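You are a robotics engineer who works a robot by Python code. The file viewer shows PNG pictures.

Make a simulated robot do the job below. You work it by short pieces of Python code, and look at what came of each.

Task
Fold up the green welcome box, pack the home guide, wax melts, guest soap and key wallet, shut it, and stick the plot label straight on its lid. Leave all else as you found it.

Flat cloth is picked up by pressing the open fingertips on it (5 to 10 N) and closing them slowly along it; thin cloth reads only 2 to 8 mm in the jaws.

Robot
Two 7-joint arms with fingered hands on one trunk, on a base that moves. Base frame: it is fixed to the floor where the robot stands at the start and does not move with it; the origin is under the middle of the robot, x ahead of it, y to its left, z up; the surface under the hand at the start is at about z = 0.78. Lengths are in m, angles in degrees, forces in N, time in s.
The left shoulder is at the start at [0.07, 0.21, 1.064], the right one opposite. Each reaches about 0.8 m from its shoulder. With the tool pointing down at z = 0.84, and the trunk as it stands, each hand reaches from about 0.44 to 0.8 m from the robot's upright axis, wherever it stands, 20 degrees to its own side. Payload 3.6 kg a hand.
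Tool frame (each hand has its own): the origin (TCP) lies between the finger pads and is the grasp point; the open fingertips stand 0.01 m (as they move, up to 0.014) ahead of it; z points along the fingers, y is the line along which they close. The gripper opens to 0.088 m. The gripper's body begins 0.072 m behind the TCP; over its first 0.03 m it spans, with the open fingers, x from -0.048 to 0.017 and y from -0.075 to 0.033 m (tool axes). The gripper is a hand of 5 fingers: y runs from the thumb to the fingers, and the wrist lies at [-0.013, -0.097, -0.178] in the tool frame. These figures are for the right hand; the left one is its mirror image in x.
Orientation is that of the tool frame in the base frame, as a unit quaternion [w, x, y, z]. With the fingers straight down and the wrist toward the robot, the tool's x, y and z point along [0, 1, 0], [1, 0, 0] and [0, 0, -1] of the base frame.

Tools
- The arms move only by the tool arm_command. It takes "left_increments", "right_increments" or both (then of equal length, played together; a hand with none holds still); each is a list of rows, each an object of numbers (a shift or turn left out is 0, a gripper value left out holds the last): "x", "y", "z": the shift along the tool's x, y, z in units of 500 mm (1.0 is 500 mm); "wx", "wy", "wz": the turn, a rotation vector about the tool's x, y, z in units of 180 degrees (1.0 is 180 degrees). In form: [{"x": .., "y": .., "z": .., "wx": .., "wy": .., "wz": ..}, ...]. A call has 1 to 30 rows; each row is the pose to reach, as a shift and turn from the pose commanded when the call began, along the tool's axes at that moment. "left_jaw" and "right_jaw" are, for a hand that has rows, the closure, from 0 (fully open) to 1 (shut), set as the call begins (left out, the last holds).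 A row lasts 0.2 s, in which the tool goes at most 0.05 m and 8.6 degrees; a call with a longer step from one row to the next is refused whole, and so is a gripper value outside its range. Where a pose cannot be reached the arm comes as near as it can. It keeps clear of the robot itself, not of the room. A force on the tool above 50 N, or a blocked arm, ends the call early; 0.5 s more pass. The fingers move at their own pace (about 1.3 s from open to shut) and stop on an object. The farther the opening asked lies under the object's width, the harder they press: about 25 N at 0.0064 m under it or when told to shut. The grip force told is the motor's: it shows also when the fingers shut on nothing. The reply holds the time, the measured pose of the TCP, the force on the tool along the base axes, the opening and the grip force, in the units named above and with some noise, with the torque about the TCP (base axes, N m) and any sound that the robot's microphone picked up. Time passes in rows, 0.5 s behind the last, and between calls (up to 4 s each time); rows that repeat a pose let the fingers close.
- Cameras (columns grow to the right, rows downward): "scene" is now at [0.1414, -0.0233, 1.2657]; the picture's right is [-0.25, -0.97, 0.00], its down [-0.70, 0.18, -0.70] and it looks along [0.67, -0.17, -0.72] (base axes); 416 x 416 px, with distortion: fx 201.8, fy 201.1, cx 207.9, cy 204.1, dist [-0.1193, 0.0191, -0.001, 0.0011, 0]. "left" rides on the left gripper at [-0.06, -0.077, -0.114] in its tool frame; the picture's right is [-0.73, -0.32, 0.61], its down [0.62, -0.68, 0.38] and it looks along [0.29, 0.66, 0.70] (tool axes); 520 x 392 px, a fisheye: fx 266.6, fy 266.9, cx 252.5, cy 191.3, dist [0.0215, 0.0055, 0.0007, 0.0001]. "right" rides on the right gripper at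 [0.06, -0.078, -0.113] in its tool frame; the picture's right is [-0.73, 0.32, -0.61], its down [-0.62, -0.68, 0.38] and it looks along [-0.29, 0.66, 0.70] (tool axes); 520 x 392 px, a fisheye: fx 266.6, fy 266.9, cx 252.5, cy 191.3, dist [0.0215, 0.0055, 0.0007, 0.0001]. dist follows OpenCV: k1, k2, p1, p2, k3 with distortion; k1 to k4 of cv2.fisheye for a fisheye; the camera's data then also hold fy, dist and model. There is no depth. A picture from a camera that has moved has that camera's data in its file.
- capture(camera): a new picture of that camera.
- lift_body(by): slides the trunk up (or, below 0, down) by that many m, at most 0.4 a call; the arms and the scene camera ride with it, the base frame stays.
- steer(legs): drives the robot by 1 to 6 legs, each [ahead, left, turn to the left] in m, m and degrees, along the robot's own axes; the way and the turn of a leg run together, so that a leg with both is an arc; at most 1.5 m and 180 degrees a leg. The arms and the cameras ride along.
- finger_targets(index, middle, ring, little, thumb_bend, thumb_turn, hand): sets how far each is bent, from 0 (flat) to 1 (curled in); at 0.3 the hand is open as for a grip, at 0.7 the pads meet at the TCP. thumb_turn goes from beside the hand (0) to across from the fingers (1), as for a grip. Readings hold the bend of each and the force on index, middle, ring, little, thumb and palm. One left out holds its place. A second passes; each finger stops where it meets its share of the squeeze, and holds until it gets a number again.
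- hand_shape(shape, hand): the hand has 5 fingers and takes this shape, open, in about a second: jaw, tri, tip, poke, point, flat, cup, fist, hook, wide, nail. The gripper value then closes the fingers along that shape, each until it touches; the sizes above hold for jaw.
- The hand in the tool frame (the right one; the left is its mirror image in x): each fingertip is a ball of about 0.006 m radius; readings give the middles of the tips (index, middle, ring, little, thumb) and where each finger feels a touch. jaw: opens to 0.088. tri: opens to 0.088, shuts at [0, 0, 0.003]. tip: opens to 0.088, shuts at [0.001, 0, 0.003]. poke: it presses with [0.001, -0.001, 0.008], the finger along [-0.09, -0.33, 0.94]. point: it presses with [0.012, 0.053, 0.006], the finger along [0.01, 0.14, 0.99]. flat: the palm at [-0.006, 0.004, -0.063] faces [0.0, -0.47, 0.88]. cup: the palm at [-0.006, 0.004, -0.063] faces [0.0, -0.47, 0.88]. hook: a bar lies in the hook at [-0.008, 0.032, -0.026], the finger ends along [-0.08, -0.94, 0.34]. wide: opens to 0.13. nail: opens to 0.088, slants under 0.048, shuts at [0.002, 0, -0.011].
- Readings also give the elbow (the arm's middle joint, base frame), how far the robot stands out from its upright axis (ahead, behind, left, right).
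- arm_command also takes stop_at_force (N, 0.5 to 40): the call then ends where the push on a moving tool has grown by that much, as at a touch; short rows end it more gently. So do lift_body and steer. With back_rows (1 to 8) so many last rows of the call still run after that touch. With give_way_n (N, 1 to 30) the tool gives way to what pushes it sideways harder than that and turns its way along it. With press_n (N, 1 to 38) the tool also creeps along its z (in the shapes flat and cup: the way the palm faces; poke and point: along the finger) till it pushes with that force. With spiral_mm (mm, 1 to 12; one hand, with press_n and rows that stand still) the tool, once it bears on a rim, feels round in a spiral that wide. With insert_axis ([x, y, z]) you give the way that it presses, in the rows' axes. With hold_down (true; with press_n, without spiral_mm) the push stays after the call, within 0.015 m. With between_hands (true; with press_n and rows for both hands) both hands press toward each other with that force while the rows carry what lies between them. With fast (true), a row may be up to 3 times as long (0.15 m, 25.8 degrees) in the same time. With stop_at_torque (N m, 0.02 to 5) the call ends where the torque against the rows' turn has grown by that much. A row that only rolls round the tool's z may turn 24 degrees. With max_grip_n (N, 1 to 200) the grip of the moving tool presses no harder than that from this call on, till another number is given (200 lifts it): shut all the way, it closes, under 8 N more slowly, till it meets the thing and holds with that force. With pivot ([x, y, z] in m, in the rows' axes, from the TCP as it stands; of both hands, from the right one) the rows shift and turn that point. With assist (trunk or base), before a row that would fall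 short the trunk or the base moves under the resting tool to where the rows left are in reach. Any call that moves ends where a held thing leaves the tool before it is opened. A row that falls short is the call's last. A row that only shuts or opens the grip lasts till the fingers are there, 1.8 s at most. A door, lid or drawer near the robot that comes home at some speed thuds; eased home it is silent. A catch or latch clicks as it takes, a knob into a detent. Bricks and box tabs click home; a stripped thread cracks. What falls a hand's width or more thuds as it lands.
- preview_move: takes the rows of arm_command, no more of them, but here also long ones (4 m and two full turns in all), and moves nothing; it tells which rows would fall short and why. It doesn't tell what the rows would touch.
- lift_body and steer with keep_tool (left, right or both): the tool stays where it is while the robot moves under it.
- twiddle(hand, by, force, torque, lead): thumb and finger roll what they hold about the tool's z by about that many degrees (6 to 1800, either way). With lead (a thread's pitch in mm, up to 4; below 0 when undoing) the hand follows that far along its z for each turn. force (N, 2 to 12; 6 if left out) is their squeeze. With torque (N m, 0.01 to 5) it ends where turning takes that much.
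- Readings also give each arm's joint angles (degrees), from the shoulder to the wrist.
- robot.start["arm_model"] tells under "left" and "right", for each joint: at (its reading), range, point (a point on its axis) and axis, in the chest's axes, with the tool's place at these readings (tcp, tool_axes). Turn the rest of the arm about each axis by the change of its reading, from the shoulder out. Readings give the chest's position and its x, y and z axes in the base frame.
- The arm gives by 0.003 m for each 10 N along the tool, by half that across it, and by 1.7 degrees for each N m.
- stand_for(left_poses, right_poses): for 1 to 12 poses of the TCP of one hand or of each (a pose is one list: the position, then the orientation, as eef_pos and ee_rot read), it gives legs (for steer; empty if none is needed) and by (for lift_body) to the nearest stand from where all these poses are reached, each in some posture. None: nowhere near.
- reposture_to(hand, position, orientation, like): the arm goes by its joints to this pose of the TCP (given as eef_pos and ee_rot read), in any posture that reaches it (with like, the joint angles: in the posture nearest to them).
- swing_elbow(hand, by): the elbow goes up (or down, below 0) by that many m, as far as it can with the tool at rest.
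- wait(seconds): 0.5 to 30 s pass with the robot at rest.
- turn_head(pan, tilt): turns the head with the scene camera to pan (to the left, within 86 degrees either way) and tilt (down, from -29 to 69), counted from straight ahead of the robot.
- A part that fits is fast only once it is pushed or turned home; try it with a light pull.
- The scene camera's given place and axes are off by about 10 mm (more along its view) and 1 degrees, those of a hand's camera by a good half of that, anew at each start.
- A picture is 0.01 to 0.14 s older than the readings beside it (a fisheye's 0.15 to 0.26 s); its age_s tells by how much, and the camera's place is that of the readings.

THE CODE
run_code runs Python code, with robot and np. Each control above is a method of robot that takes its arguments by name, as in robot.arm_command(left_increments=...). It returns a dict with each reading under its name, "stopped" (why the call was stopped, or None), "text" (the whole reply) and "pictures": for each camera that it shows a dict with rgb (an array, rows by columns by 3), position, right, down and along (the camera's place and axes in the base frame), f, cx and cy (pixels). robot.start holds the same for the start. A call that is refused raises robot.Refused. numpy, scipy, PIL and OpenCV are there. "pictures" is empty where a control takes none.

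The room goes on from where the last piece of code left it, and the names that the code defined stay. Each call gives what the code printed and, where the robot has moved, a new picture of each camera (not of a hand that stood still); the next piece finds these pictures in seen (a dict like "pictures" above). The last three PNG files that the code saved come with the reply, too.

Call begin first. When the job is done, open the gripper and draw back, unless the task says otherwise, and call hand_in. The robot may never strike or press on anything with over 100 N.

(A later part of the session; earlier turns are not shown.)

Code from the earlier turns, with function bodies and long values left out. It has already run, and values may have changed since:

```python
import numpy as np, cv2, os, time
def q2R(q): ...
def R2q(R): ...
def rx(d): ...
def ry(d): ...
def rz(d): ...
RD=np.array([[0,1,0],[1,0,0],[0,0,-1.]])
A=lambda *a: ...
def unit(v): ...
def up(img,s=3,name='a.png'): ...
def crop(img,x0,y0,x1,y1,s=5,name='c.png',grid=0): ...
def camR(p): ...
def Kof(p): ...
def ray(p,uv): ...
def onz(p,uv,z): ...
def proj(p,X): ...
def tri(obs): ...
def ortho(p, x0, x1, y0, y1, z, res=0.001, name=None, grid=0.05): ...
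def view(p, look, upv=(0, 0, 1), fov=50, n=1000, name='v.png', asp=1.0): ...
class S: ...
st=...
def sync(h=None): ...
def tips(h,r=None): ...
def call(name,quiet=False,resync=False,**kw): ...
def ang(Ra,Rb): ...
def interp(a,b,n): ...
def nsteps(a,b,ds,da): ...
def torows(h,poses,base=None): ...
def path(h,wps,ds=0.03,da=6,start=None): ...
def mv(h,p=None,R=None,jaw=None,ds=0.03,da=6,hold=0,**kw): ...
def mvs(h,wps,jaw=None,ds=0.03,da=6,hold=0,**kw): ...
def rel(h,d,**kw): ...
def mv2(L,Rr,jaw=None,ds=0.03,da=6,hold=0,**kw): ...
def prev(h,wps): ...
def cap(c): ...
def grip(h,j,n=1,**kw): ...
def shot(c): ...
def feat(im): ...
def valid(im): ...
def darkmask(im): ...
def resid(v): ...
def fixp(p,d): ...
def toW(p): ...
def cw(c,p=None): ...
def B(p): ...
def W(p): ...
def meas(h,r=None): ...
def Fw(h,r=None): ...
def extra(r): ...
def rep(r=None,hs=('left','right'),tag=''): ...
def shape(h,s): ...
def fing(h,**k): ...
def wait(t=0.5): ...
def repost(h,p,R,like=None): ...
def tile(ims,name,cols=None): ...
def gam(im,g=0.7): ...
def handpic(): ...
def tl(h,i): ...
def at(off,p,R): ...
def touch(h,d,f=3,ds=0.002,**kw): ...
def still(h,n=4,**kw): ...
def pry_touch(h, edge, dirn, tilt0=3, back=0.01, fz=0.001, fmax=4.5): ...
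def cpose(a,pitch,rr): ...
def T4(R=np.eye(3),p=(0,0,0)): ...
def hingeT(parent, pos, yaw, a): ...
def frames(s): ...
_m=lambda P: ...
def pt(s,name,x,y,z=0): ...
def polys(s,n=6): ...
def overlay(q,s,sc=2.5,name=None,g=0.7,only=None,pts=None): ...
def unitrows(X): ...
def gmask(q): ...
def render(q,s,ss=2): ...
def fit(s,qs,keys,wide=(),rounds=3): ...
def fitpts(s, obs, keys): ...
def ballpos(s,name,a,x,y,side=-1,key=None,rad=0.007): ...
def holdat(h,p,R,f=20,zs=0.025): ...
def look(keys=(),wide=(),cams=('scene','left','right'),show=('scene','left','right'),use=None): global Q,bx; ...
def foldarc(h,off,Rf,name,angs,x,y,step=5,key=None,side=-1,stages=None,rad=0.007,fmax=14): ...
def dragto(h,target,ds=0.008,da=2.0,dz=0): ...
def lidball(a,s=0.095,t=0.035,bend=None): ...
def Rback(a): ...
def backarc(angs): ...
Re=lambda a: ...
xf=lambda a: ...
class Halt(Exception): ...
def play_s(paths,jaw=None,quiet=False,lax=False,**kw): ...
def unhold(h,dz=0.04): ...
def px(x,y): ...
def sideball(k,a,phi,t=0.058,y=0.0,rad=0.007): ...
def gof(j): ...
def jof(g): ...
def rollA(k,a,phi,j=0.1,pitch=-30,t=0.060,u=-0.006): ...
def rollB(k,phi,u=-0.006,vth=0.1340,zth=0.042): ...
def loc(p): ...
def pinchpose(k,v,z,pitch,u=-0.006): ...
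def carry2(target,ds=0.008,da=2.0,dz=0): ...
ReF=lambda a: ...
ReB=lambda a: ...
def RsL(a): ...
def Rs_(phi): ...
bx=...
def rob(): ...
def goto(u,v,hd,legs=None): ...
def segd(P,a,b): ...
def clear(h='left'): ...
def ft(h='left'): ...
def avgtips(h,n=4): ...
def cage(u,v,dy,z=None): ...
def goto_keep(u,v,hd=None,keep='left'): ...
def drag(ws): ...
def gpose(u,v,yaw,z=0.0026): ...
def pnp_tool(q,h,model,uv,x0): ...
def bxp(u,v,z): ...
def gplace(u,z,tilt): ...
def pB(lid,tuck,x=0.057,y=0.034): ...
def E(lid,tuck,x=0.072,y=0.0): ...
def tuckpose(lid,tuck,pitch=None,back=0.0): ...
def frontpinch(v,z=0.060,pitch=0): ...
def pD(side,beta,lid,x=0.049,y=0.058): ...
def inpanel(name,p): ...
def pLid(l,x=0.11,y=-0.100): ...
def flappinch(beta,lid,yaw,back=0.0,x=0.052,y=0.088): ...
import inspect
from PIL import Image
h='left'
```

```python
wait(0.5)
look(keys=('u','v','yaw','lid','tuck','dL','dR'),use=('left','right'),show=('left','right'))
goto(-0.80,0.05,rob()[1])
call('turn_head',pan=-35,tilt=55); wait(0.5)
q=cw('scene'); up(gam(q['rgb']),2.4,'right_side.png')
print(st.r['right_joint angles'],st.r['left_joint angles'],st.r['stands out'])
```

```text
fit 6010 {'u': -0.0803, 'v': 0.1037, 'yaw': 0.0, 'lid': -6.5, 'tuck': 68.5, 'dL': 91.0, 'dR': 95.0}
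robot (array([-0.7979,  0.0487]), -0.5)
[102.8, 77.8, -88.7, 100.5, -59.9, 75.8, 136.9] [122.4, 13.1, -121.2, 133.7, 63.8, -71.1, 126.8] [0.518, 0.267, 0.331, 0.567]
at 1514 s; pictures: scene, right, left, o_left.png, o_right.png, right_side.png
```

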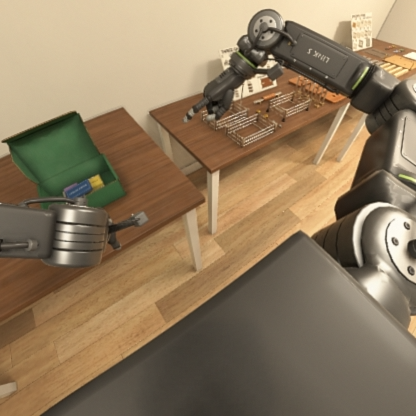

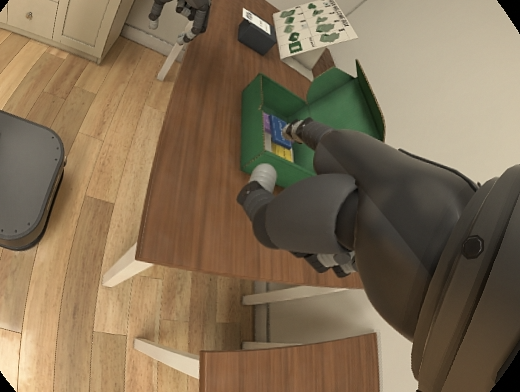

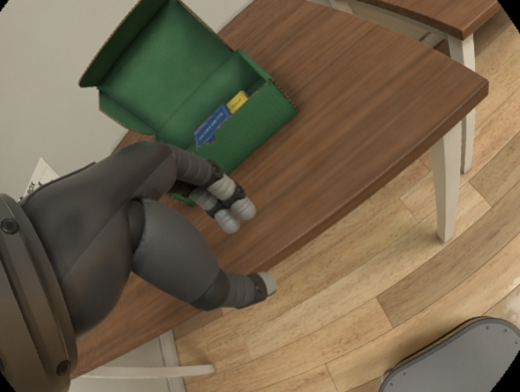

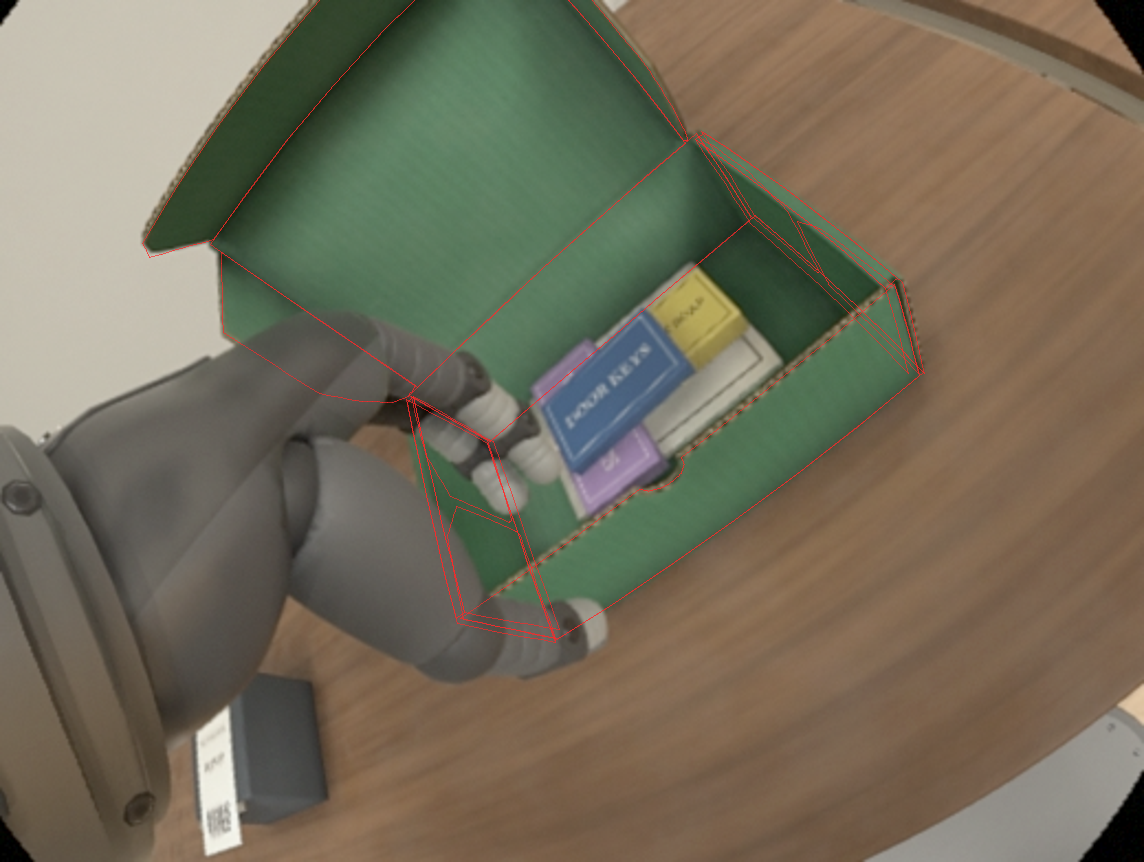

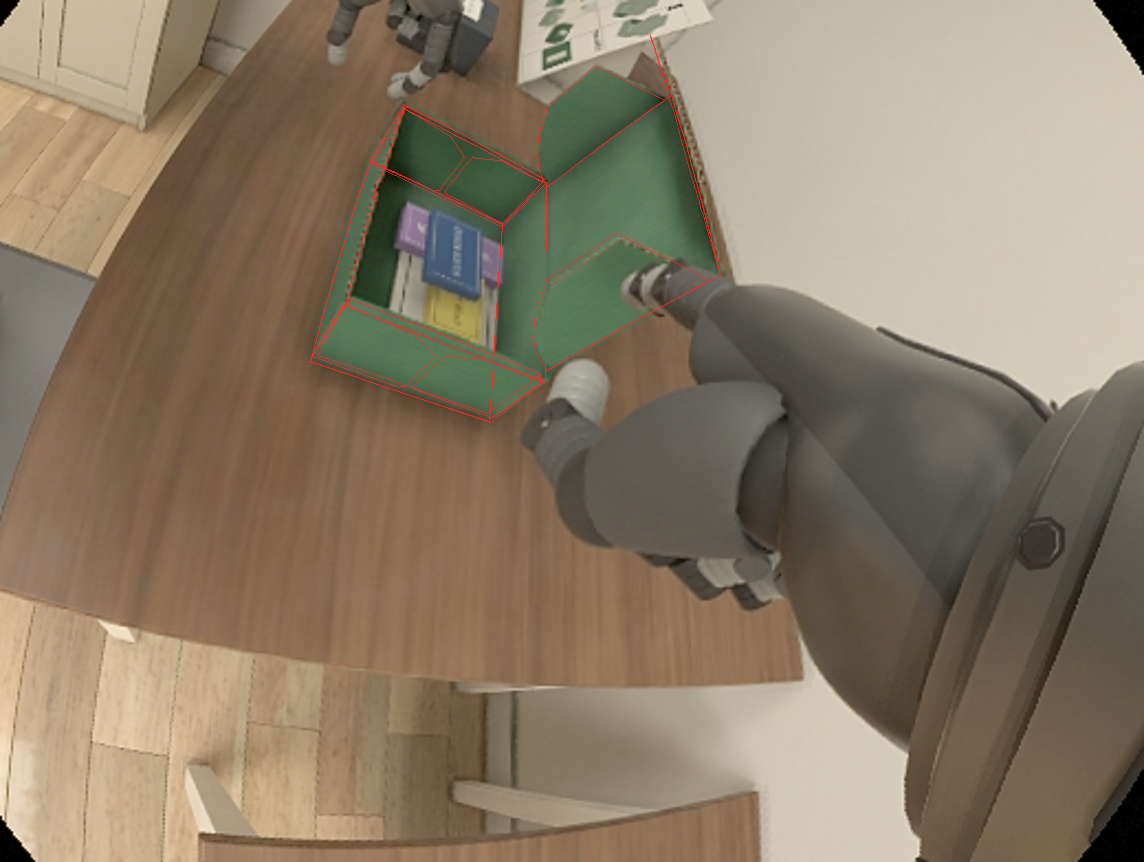

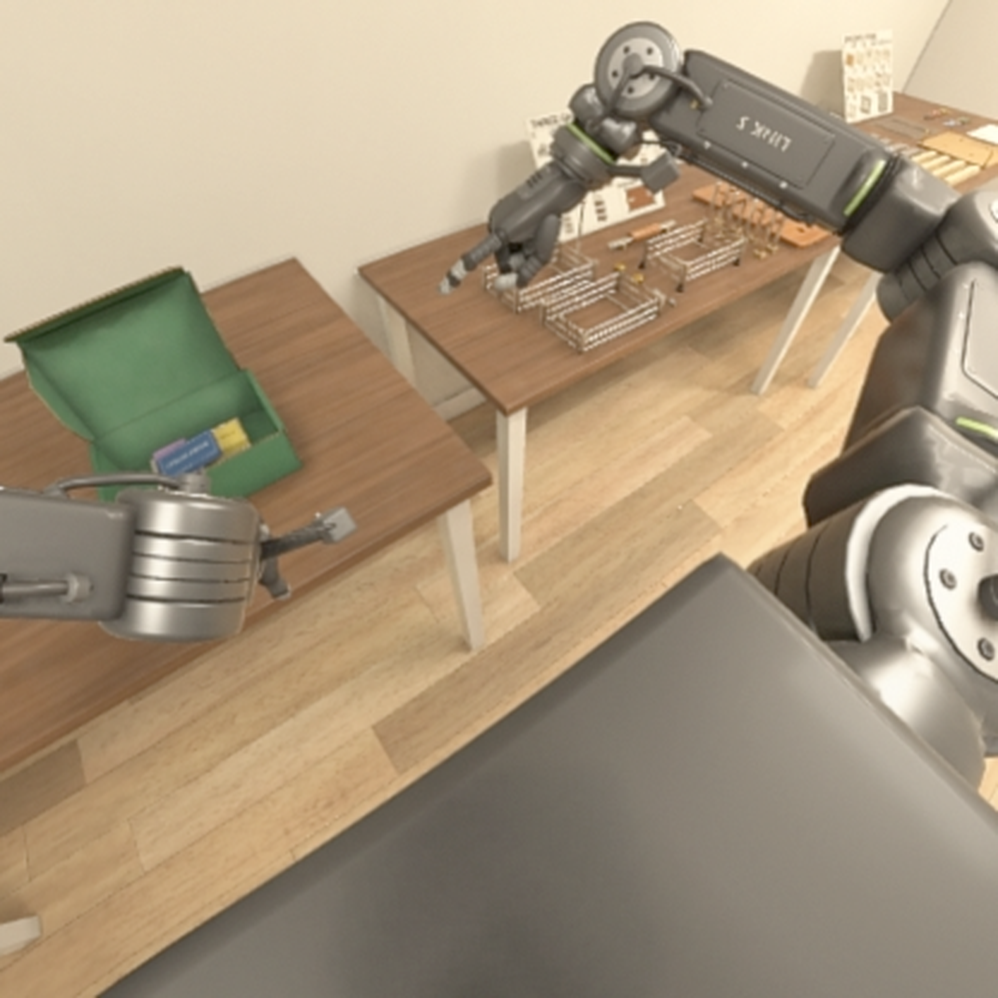

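```python
am=robot.start['arm_model']
print({h:[j['range'] for j in am[h]['joints']] if 'joints' in am[h] else am[h].keys() for h in am if h in('left','right')})
call('turn_head',pan=-10,tilt=45)
goto(-0.95,-0.10,rob()[1])
print(meas('right')[0],meas('left')[0],W(st.r['chest position']))
shape('right','jaw')
pr=A(-0.50,-0.33,0.22)
repost('right',pr,rz(30)@ry(-25)@RD,like=[100,50,-85,95,65,-50,48]); rep()
print(st.r['right_joint angles'],st.r['left_joint angles'])
```

```text
{'left': dict_keys(['at', 'range', 'point', 'axis', 'slides', 'tcp', 'tool_axes']), 'right': dict_keys(['at', 'range', 'point', 'axis', 'slides', 'tcp', 'tool_axes'])}
robot (array([-0.9546, -0.0992]), -0.5)
[-0.4961 -0.4329  0.2712] [-0.5669 -0.0929  0.1625] [-0.9519 -0.1013  0.3617]
 L [-0.5645 -0.093   0.1627] F [ 1.2 -0.1  0.7] gap 0.0357 ff [0.1, 0.0, 0.0, 0.1, 0.1, 0.1]
 R [-0.4986 -0.331   0.22  ] F [-0.2  0.6 -0.8] gap 0.0855 ff [0.1, 0.0, 0.1, 0.1, 0.0, 0.1]
[85.2, 89.1, -90.8, 136.9, 53.3, -29.2, 37.3] [121.9, 12.9, -121.6, 133.5, 63.1, -71.1, 127.2]
at 1521 s; pictures: scene, right, left
```

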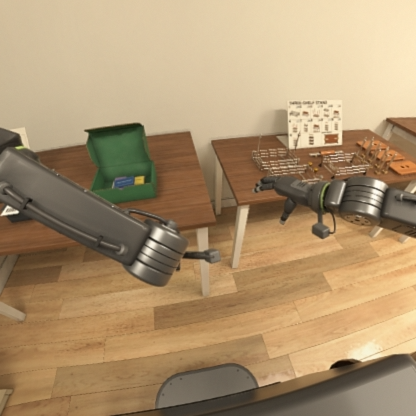

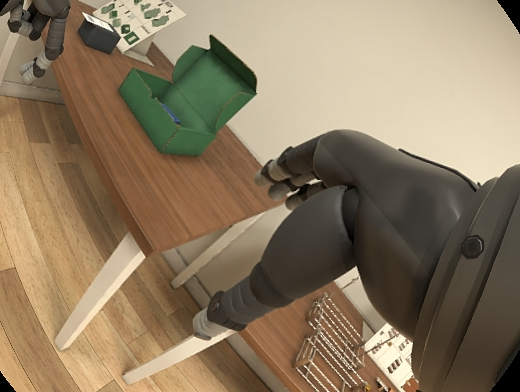

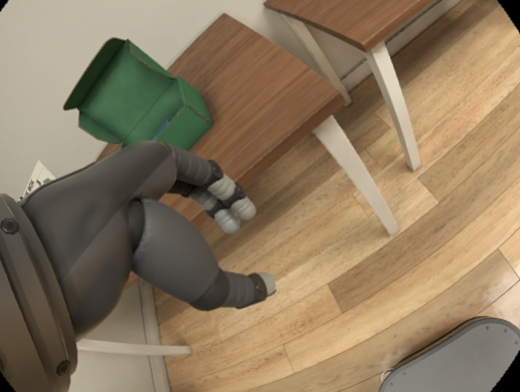

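```python
print(am['left']['range'],am['right']['range'])
goto(*rob()[0],40)
call('turn_head',pan=-22,tilt=45)
c0=np.r_[rob()[0],0]
for stand in [(-0.64,-0.12),(-0.60,-0.06)]:
    off=c0-A(*stand,0)
    print('STAND',stand)
    Rb=rz(95)@ry(-25)@RD
    print(' R',prev('right',[(A(0.0,-0.15,0.22)+off,rz(80)@ry(-25)@RD),(A(0.05,0.05,0.18)+off,rz(100)@ry(-25)@RD),(A(-0.08,0.05,0.15)+off,rz(100)@ry(-25)@RD),(A(0.03,0.05,0.12)+off,Rb),(A(0.014,0.055,0.045)+off,Rb)]))
    print(' L',prev('left',[(A(-0.25,0.10,0.17)+off,RD),(A(-0.161,0.084,0.055)+off,RD),(A(-0.25,0.10,0.22)+off,RD),(A(-0.10,0.07,0.20)+off,RD),(A(-0.13,0.07,0.155)+off,RD),(A(-0.127,0.07,0.125)+off,ry(-29)@RD),(A(-0.15,0.07,0.07)+off,ry(-29)@RD)]))
```

```text
[[-66.0, 170.0], [-23.0, 147.0], [-147.0, 147.0], [2.0, 144.0], [-164.0, 164.0], [-81.0, 81.0], [-172.0, 172.0]] [[-66.0, 170.0], [-23.0, 147.0], [-147.0, 147.0], [2.0, 144.0], [-164.0, 164.0], [-81.0, 81.0], [-172.0, 172.0]]
robot (array([-0.9546, -0.0963]), 39.800000000000004)
STAND (-0.64, -0.12)
 R every row is in reach
 L every row is in reach
STAND (-0.6, -0.06)
 R every row is in reach
 L every row is in reach
at 1524 s; pictures: scene, right, left
```

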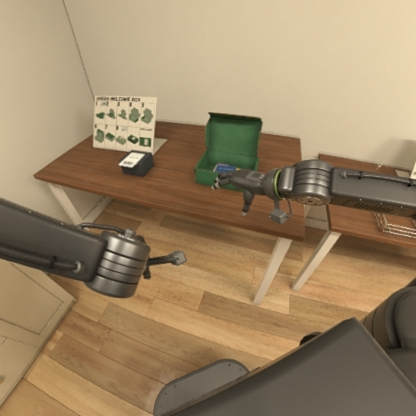

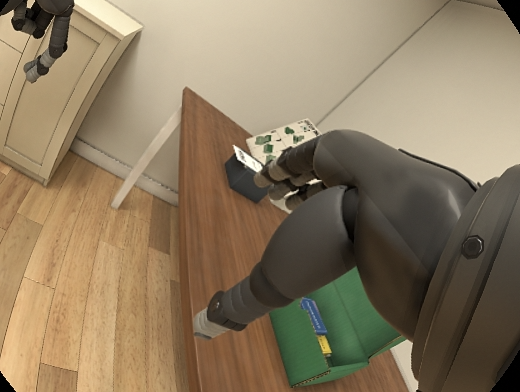

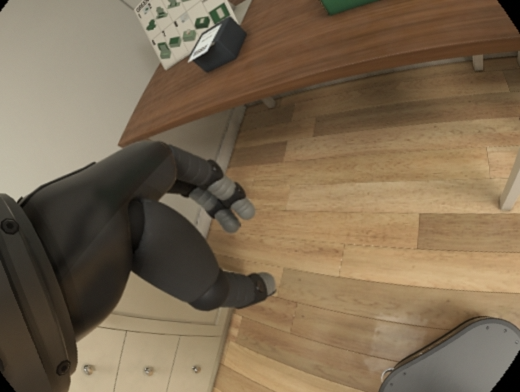

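```python
stand=(-0.62,-0.08); off=np.r_[rob()[0],0]-A(*stand,0)
mv('right',A(-0.02,-0.17,0.22)+off,rz(85)@ry(-25)@RD)
mv('left',A(-0.25,0.11,0.17)+off,RD)
print(st.r['right_joint angles'],st.r['left_joint angles']); print(W(st.r['right_elbow'])-off,W(st.r['left_elbow'])-off)
goto(*stand,rob()[1])
call('turn_head',pan=-22,tilt=48); wait(0.5)
rep(); clear('left'); clear('right')
look()
```

```text
R [-0.3541 -0.1858  0.2199] F [ 0.6 -0.5 -0.4] gap 0.0855 ff [0.0, 0.0, 0.0, 0.0, 0.1, 0.0]
 L [-0.5846  0.0918  0.1702] F [ 0.  -0.8 -0.3] gap 0.0357 ff [0.0, 0.0, 0.0, 0.0, 0.1, 0.0]
[97.6, 106.7, -99.5, 99.9, 144.4, -55.8, -71.3] [114.3, 11.3, -115.1, 119.5, 59.9, -50.0, 84.7]
[-0.2817 -0.4678  0.3515] [-0.5064  0.3293  0.4822]
robot (array([-0.6192, -0.0843]), 40.0)
 L [-0.2513  0.1097  0.1706] F [ 0.2  0.4 -0.4] gap 0.0357 ff [0.1, 0.0, 0.0, 0.0, 0.1, 0.0]
 R [-0.02   -0.1696  0.2202] F [ 0.4 -1.3  0.1] gap 0.0855 ff [0.0, 0.0, 0.0, 0.0, 0.0, 0.0]
elbow [-0.5055  0.3337  0.4813] wrist [-0.3488  0.1226  0.3483] fore-sheet 0.633 fore-box 0.323 cam-box 0.265
elbow [-0.2843 -0.466   0.3567] wrist [-0.0212 -0.3332  0.3406] fore-sheet 0.895 fore-box 0.335 cam-box 0.285
at 1533 s; pictures: scene, right, left, o_scene.png, o_left.png, o_right.png
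```

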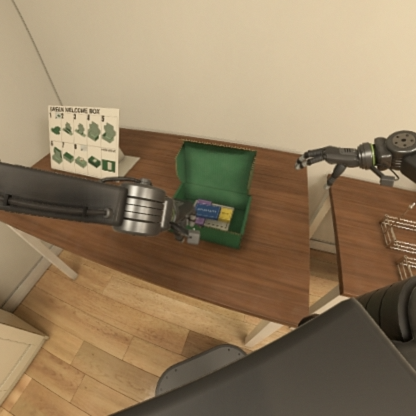

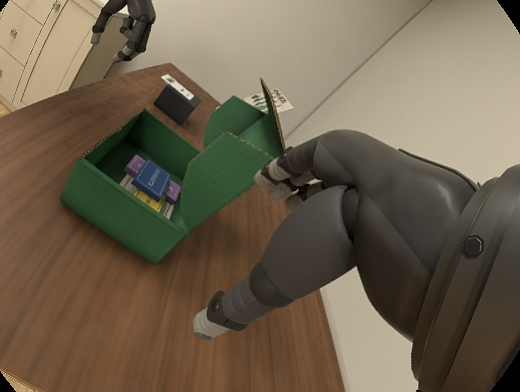

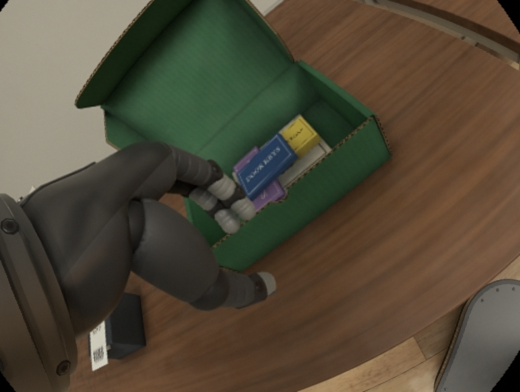

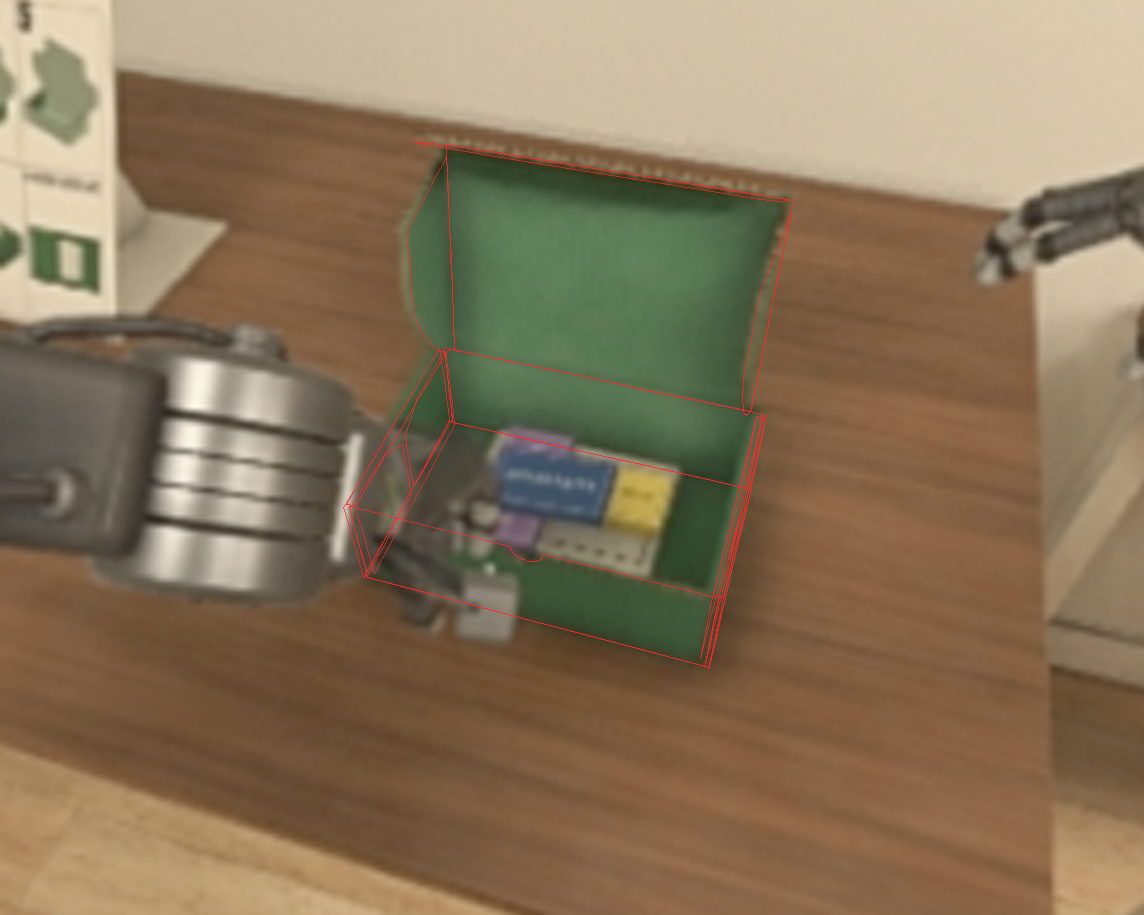

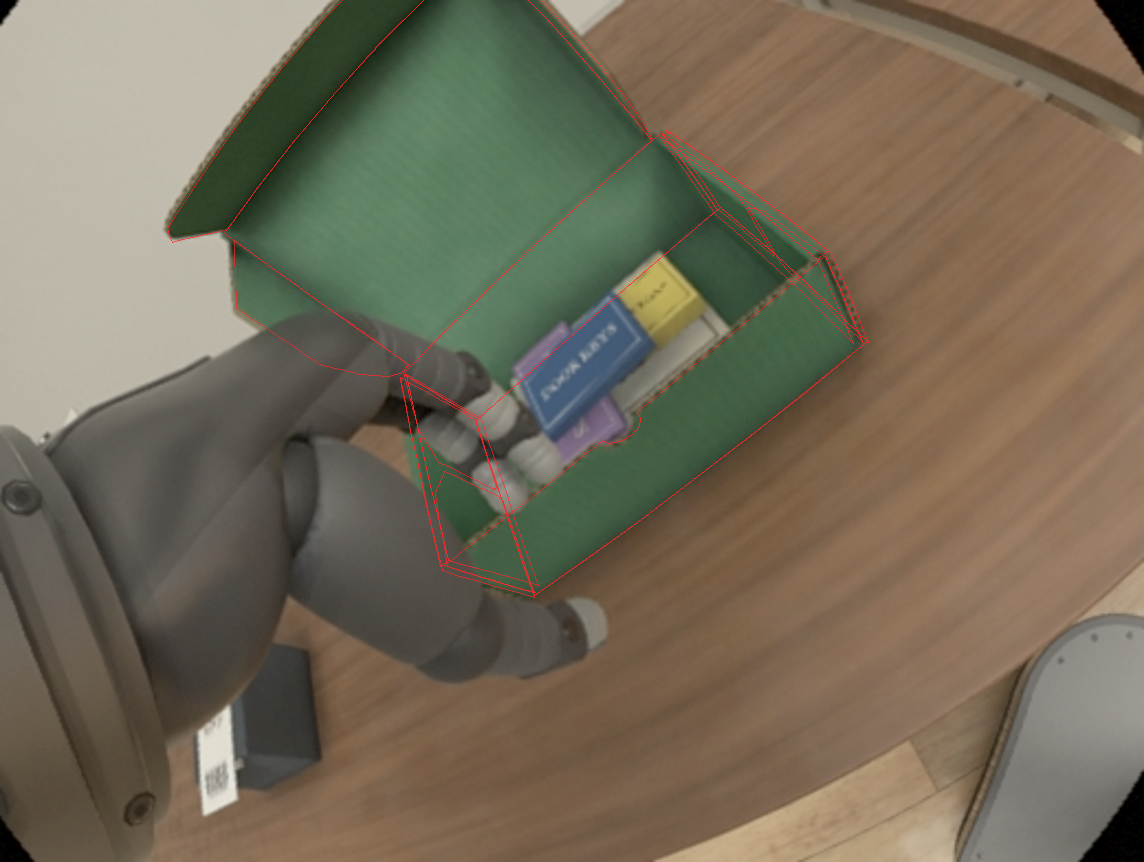

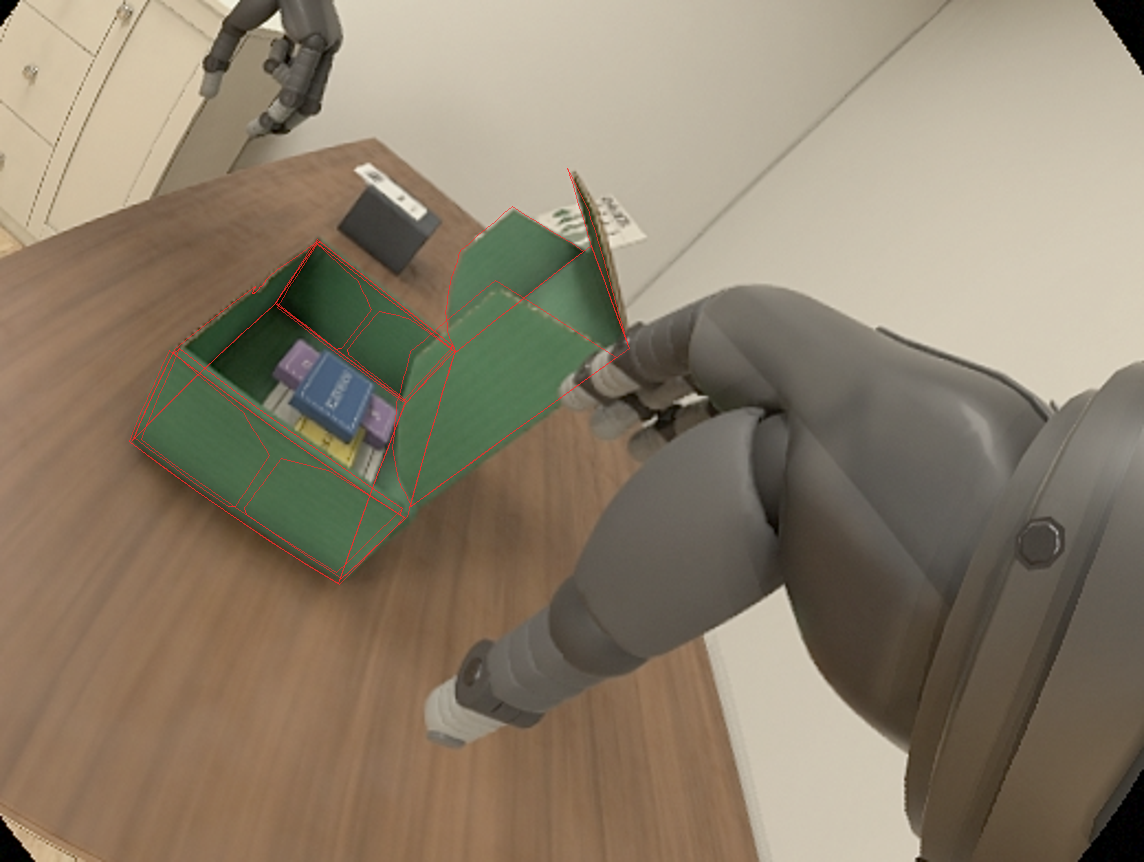

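```python
bx['tuck']=67
p,R=frontpinch(0.035)
mv('left',p+A(0,0,0.06),R,jaw=0.62,hold=2); mv('left',p,R,ds=0.015,hold=1)
grip('left',1.0,6); 
ci=A(0.005,0.006,0.003)
def lidpush(th,x=0.135,y=-0.045,clr=0.0,yaw=103,pitch=-20):
    a=180-bx['back']-th
    return at(ci,ballpos(bx,'lid',a,x,y,rad=0.007+clr),rz(bx['yaw']+yaw)@ry(pitch)@RD)
th0=180-bx['back']-bx['lid']; print(th0)
p,R=lidpush(th0,clr=0.03)
print(prev('right',[(p+A(0,-0.14,0.02),R),(p,R)]+[lidpush(t) for t in (90,75,60,45,33)]))
mv('right',p+A(0,-0.16,0.02),R,jaw=0.95,hold=3)
print(st.r['right_joint angles']); print(ft('right'))
```

```text
L [-0.1602  0.1379  0.1184] F [-0.1 -0.4 -0.1] gap 0.0337 ff [0.1, 0.0, 0.0, 0.0, 0.1, 0.1]
 L [-0.159   0.1384  0.0594] F [-0.5  0.  -0.1] gap 0.0337 ff [0.0, 0.0, 0.0, 0.1, 0.0, 0.0]
 L [-0.16    0.1401  0.0582] F [ 0.1  1.1 -1. ] gap 0.0 ff [11.7, 11.2, 0.0, 0.0, 23.1, 0.0]
98.5
every row is in reach
 R [ 0.0665 -0.1067  0.229 ] F [-0.  -0.2  0.9] gap 0.0033 ff [0.0, 0.0, 0.1, 0.1, 0.0, 0.0]
[95.7, 75.4, -98.4, 61.6, 149.5, -78.1, -84.4]
[[ 0.0045  0.0078  0.003 ]
 [-0.0083  0.008   0.0033]
 [-0.0229  0.0079  0.    ]
 [-0.0361  0.0097 -0.0104]
 [-0.0003 -0.0086  0.0034]]
at 1541 s; pictures: scene, right, left
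```

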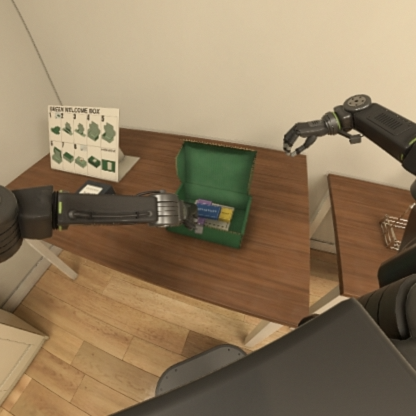

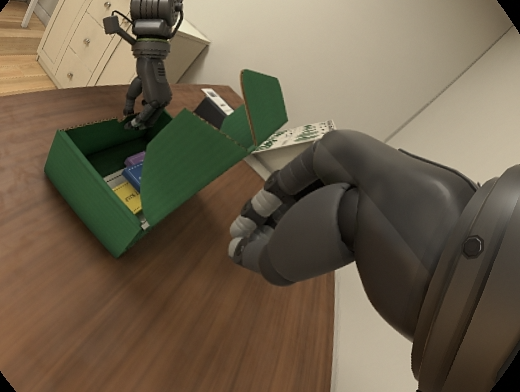

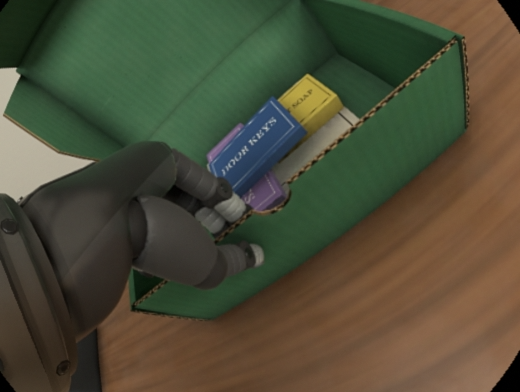

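```python
p,R=lidpush(th0,clr=0.02)
mv('right',p,R,ds=0.02)
for a,b in [(th0,92),(92,84),(84,76),(76,68)]:
    mvs('right',[lidpush(t) for t in np.linspace(a,b,4)],ds=0.006,hold=2)
    print(b,'L',Fw('left').round(1))
bx['lid']=180-bx['back']-68
wait(0.5); look()
```

```text
R [0.0573 0.0544 0.2109] F [-0.8 -0.   0.1] gap 0.0041 ff [0.1, 0.1, 0.0, 0.1, 0.1, 0.0]
 R [0.0211 0.0547 0.2171] F [ 0.5 -0.3 -0.6] gap 0.0041 ff [0.6, 0.1, 0.0, 0.0, 0.0, 0.0]
92 L [-0.3  0.   0.7]
 R [0.002  0.0537 0.2161] F [ 0.1  0.1 -0.1] gap 0.0037 ff [0.4, 0.0, 0.0, 0.0, 0.0, 0.0]
84 L [-0.4  0.6 -1.3]
 R [-0.0148  0.0547  0.2138] F [-0.4 -0.1 -0.3] gap 0.0041 ff [1.0, 0.1, 0.0, 0.0, 0.0, 0.0]
76 L [ 0.2 -0.2 -0.5]
 R [-0.035   0.0541  0.209 ] F [ 0.8 -0.3 -1.7] gap 0.004 ff [1.1, 0.0, 0.0, 0.0, 0.0, 0.0]
68 L [-1.2  0.6 -0.4]
at 1552 s; pictures: scene, right, o_scene.png, o_left.png, o_right.png
```

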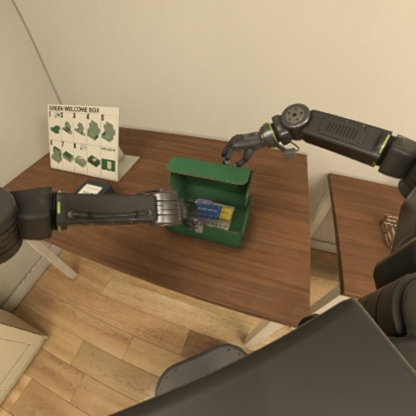

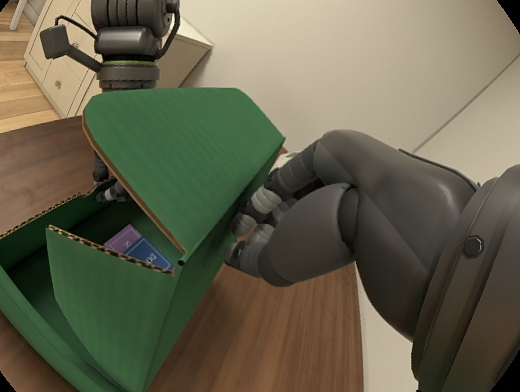

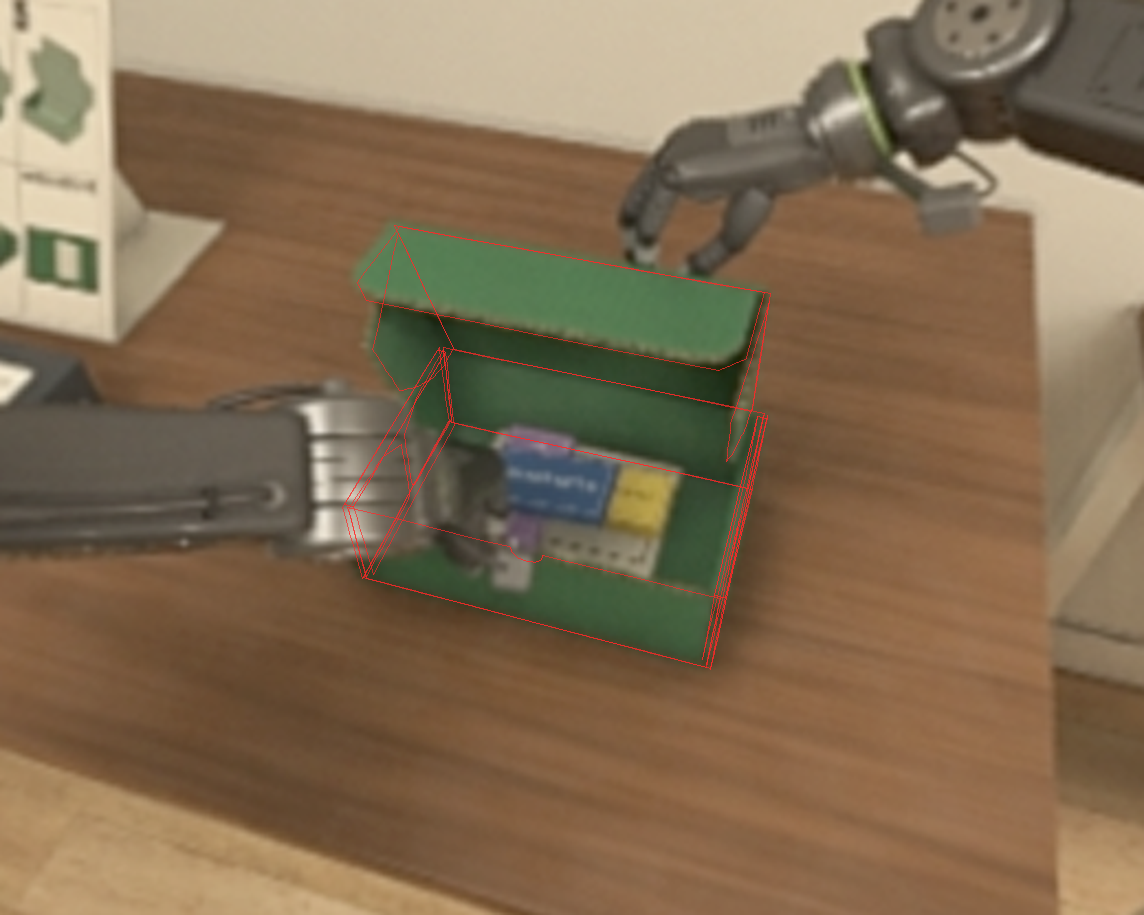

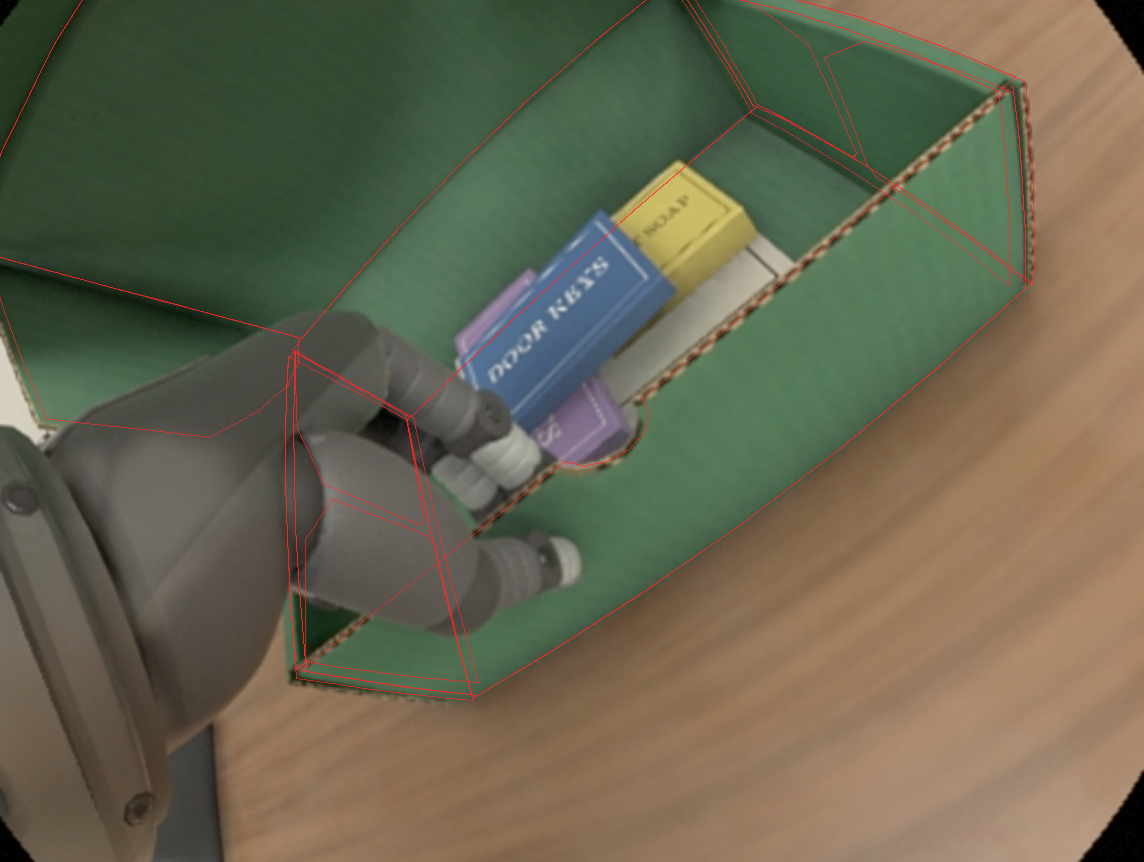

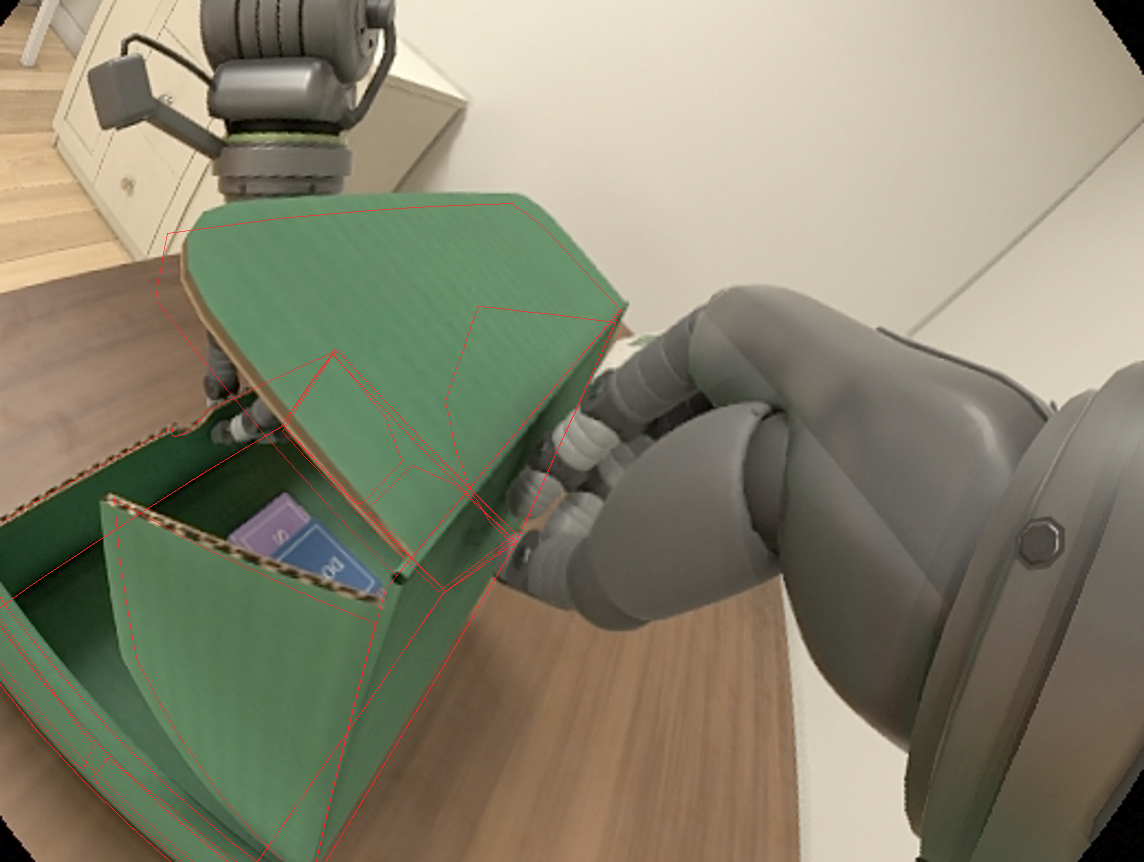

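```python
for a,b in [(68,63),(63,58)]:
    mvs('right',[lidpush(t) for t in np.linspace(a,b,3)],ds=0.006,hold=2)
    print(b,'L',Fw('left').round(1))
bx['lid']=180-bx['back']-58; bx['tuck']=64
wait(0.5); look(show=('left','right'))
```

```text
R [-0.0452  0.0539  0.2061] F [ 1.8 -0.5  0.8] gap 0.0041 ff [1.8, 0.0, 0.0, 0.1, 0.0, 0.0]
63 L [-1.4  0.6  0.2]
 R [-0.0559  0.0531  0.2   ] F [2.2 0.1 1.5] gap 0.005 ff [1.8, 0.0, 0.1, 0.0, 0.0, 0.0]
58 L [-2.2 -0.5 -0.6]
at 1555 s; pictures: scene, right, o_left.png, o_right.png
```

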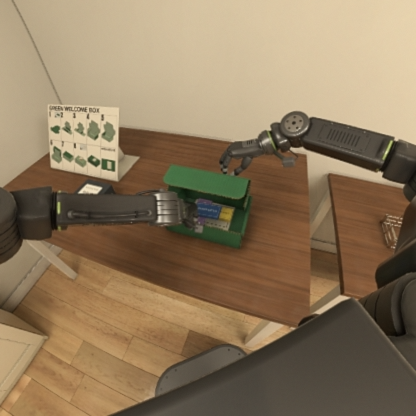

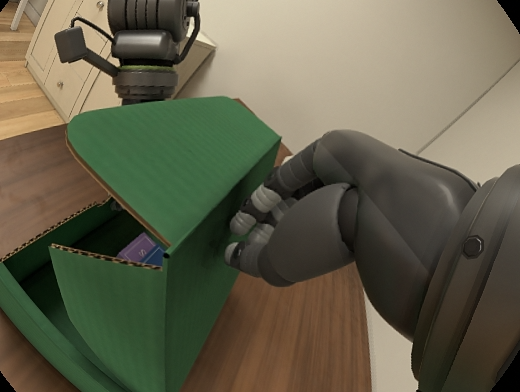

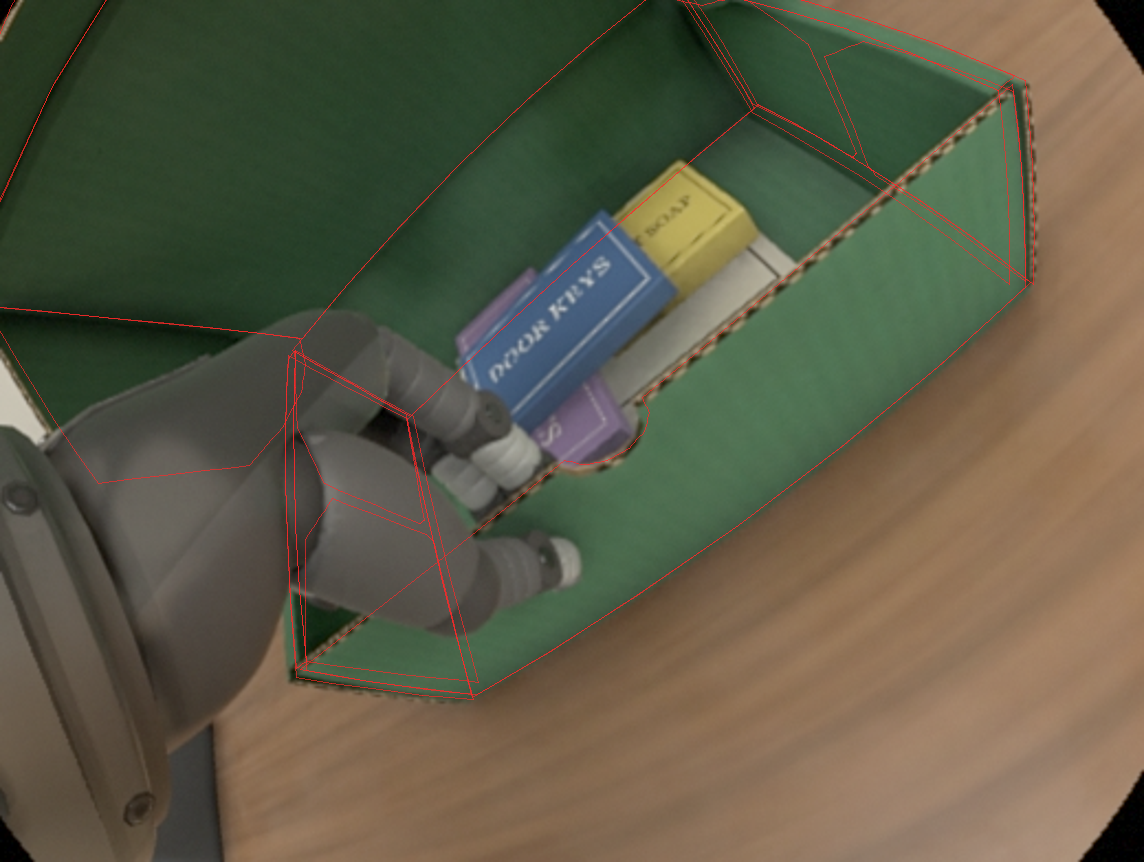

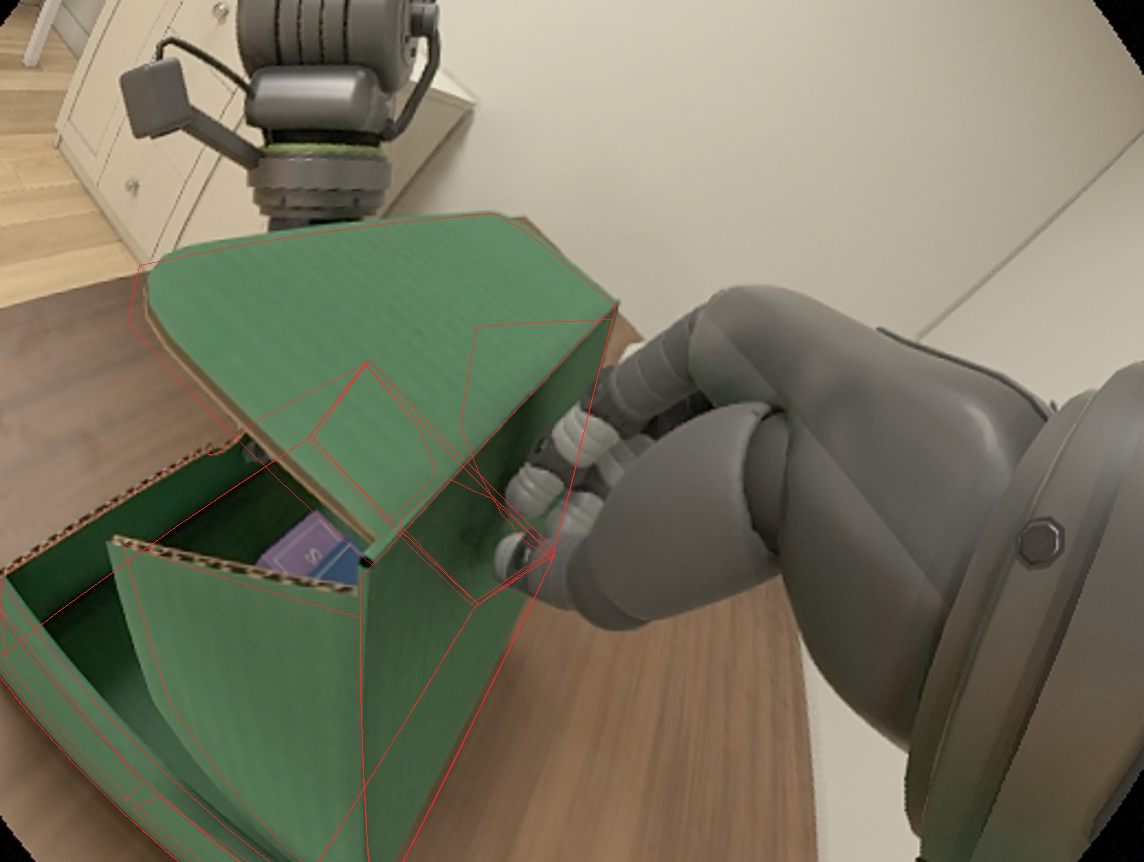

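```python
for a,b in [(58,66),(66,74),(74,82),(82,90)]:
    mvs('right',[lidpush(t) for t in np.linspace(a,b,3)],ds=0.008,hold=2)
h='left'; sync(h); grip(h,0.62,4); 
rel(h,[-0.004,0,0.045],ds=0.015)
rel(h,[-0.07,0,0.0],ds=0.02)
wait(0.5); bx['lid']=14
look(keys=('lid','tuck','dL','dR'),wide=('lid',),use=('left','scene'))
```

```text
R [-0.0396  0.0531  0.2072] F [ 0.1 -0.8 -0.4] gap 0.0033 ff [1.0, 0.0, 0.0, 0.1, 0.0, 0.0]
 R [-0.0221  0.0523  0.2138] F [ 0.1  0.3 -0.3] gap 0.0045 ff [0.2, 0.0, 0.0, 0.0, 0.0, 0.1]
 R [-0.0035  0.0538  0.2153] F [-0.4  0.4  0.3] gap 0.0045 ff [0.1, 0.1, 0.0, 0.1, 0.0, 0.0]
 R [0.0149 0.0551 0.2158] F [ 0.2 -0.  -0.1] gap 0.0045 ff [0.0, 0.1, 0.1, 0.0, 0.0, 0.0]
 L [-0.1597  0.1377  0.0573] F [ 0.5 -0.1 -0.1] gap 0.0345 ff [0.0, 0.0, 0.0, 0.0, 0.0, 0.1]
 L [-0.1631  0.1381  0.103 ] F [ 0.4 -0.2  0.8] gap 0.0345 ff [0.0, 0.1, 0.0, 0.1, 0.0, 0.0]
 L [-0.2325  0.1369  0.1048] F [-0.  -0.4 -0.4] gap 0.0345 ff [0.0, 0.1, 0.1, 0.1, 0.1, 0.1]
fit 4720 {'lid': 15.0, 'tuck': 66.8, 'dL': 90.2, 'dR': 92.2}
at 1567 s; pictures: scene, right, left, o_scene.png, o_left.png, o_right.png
```

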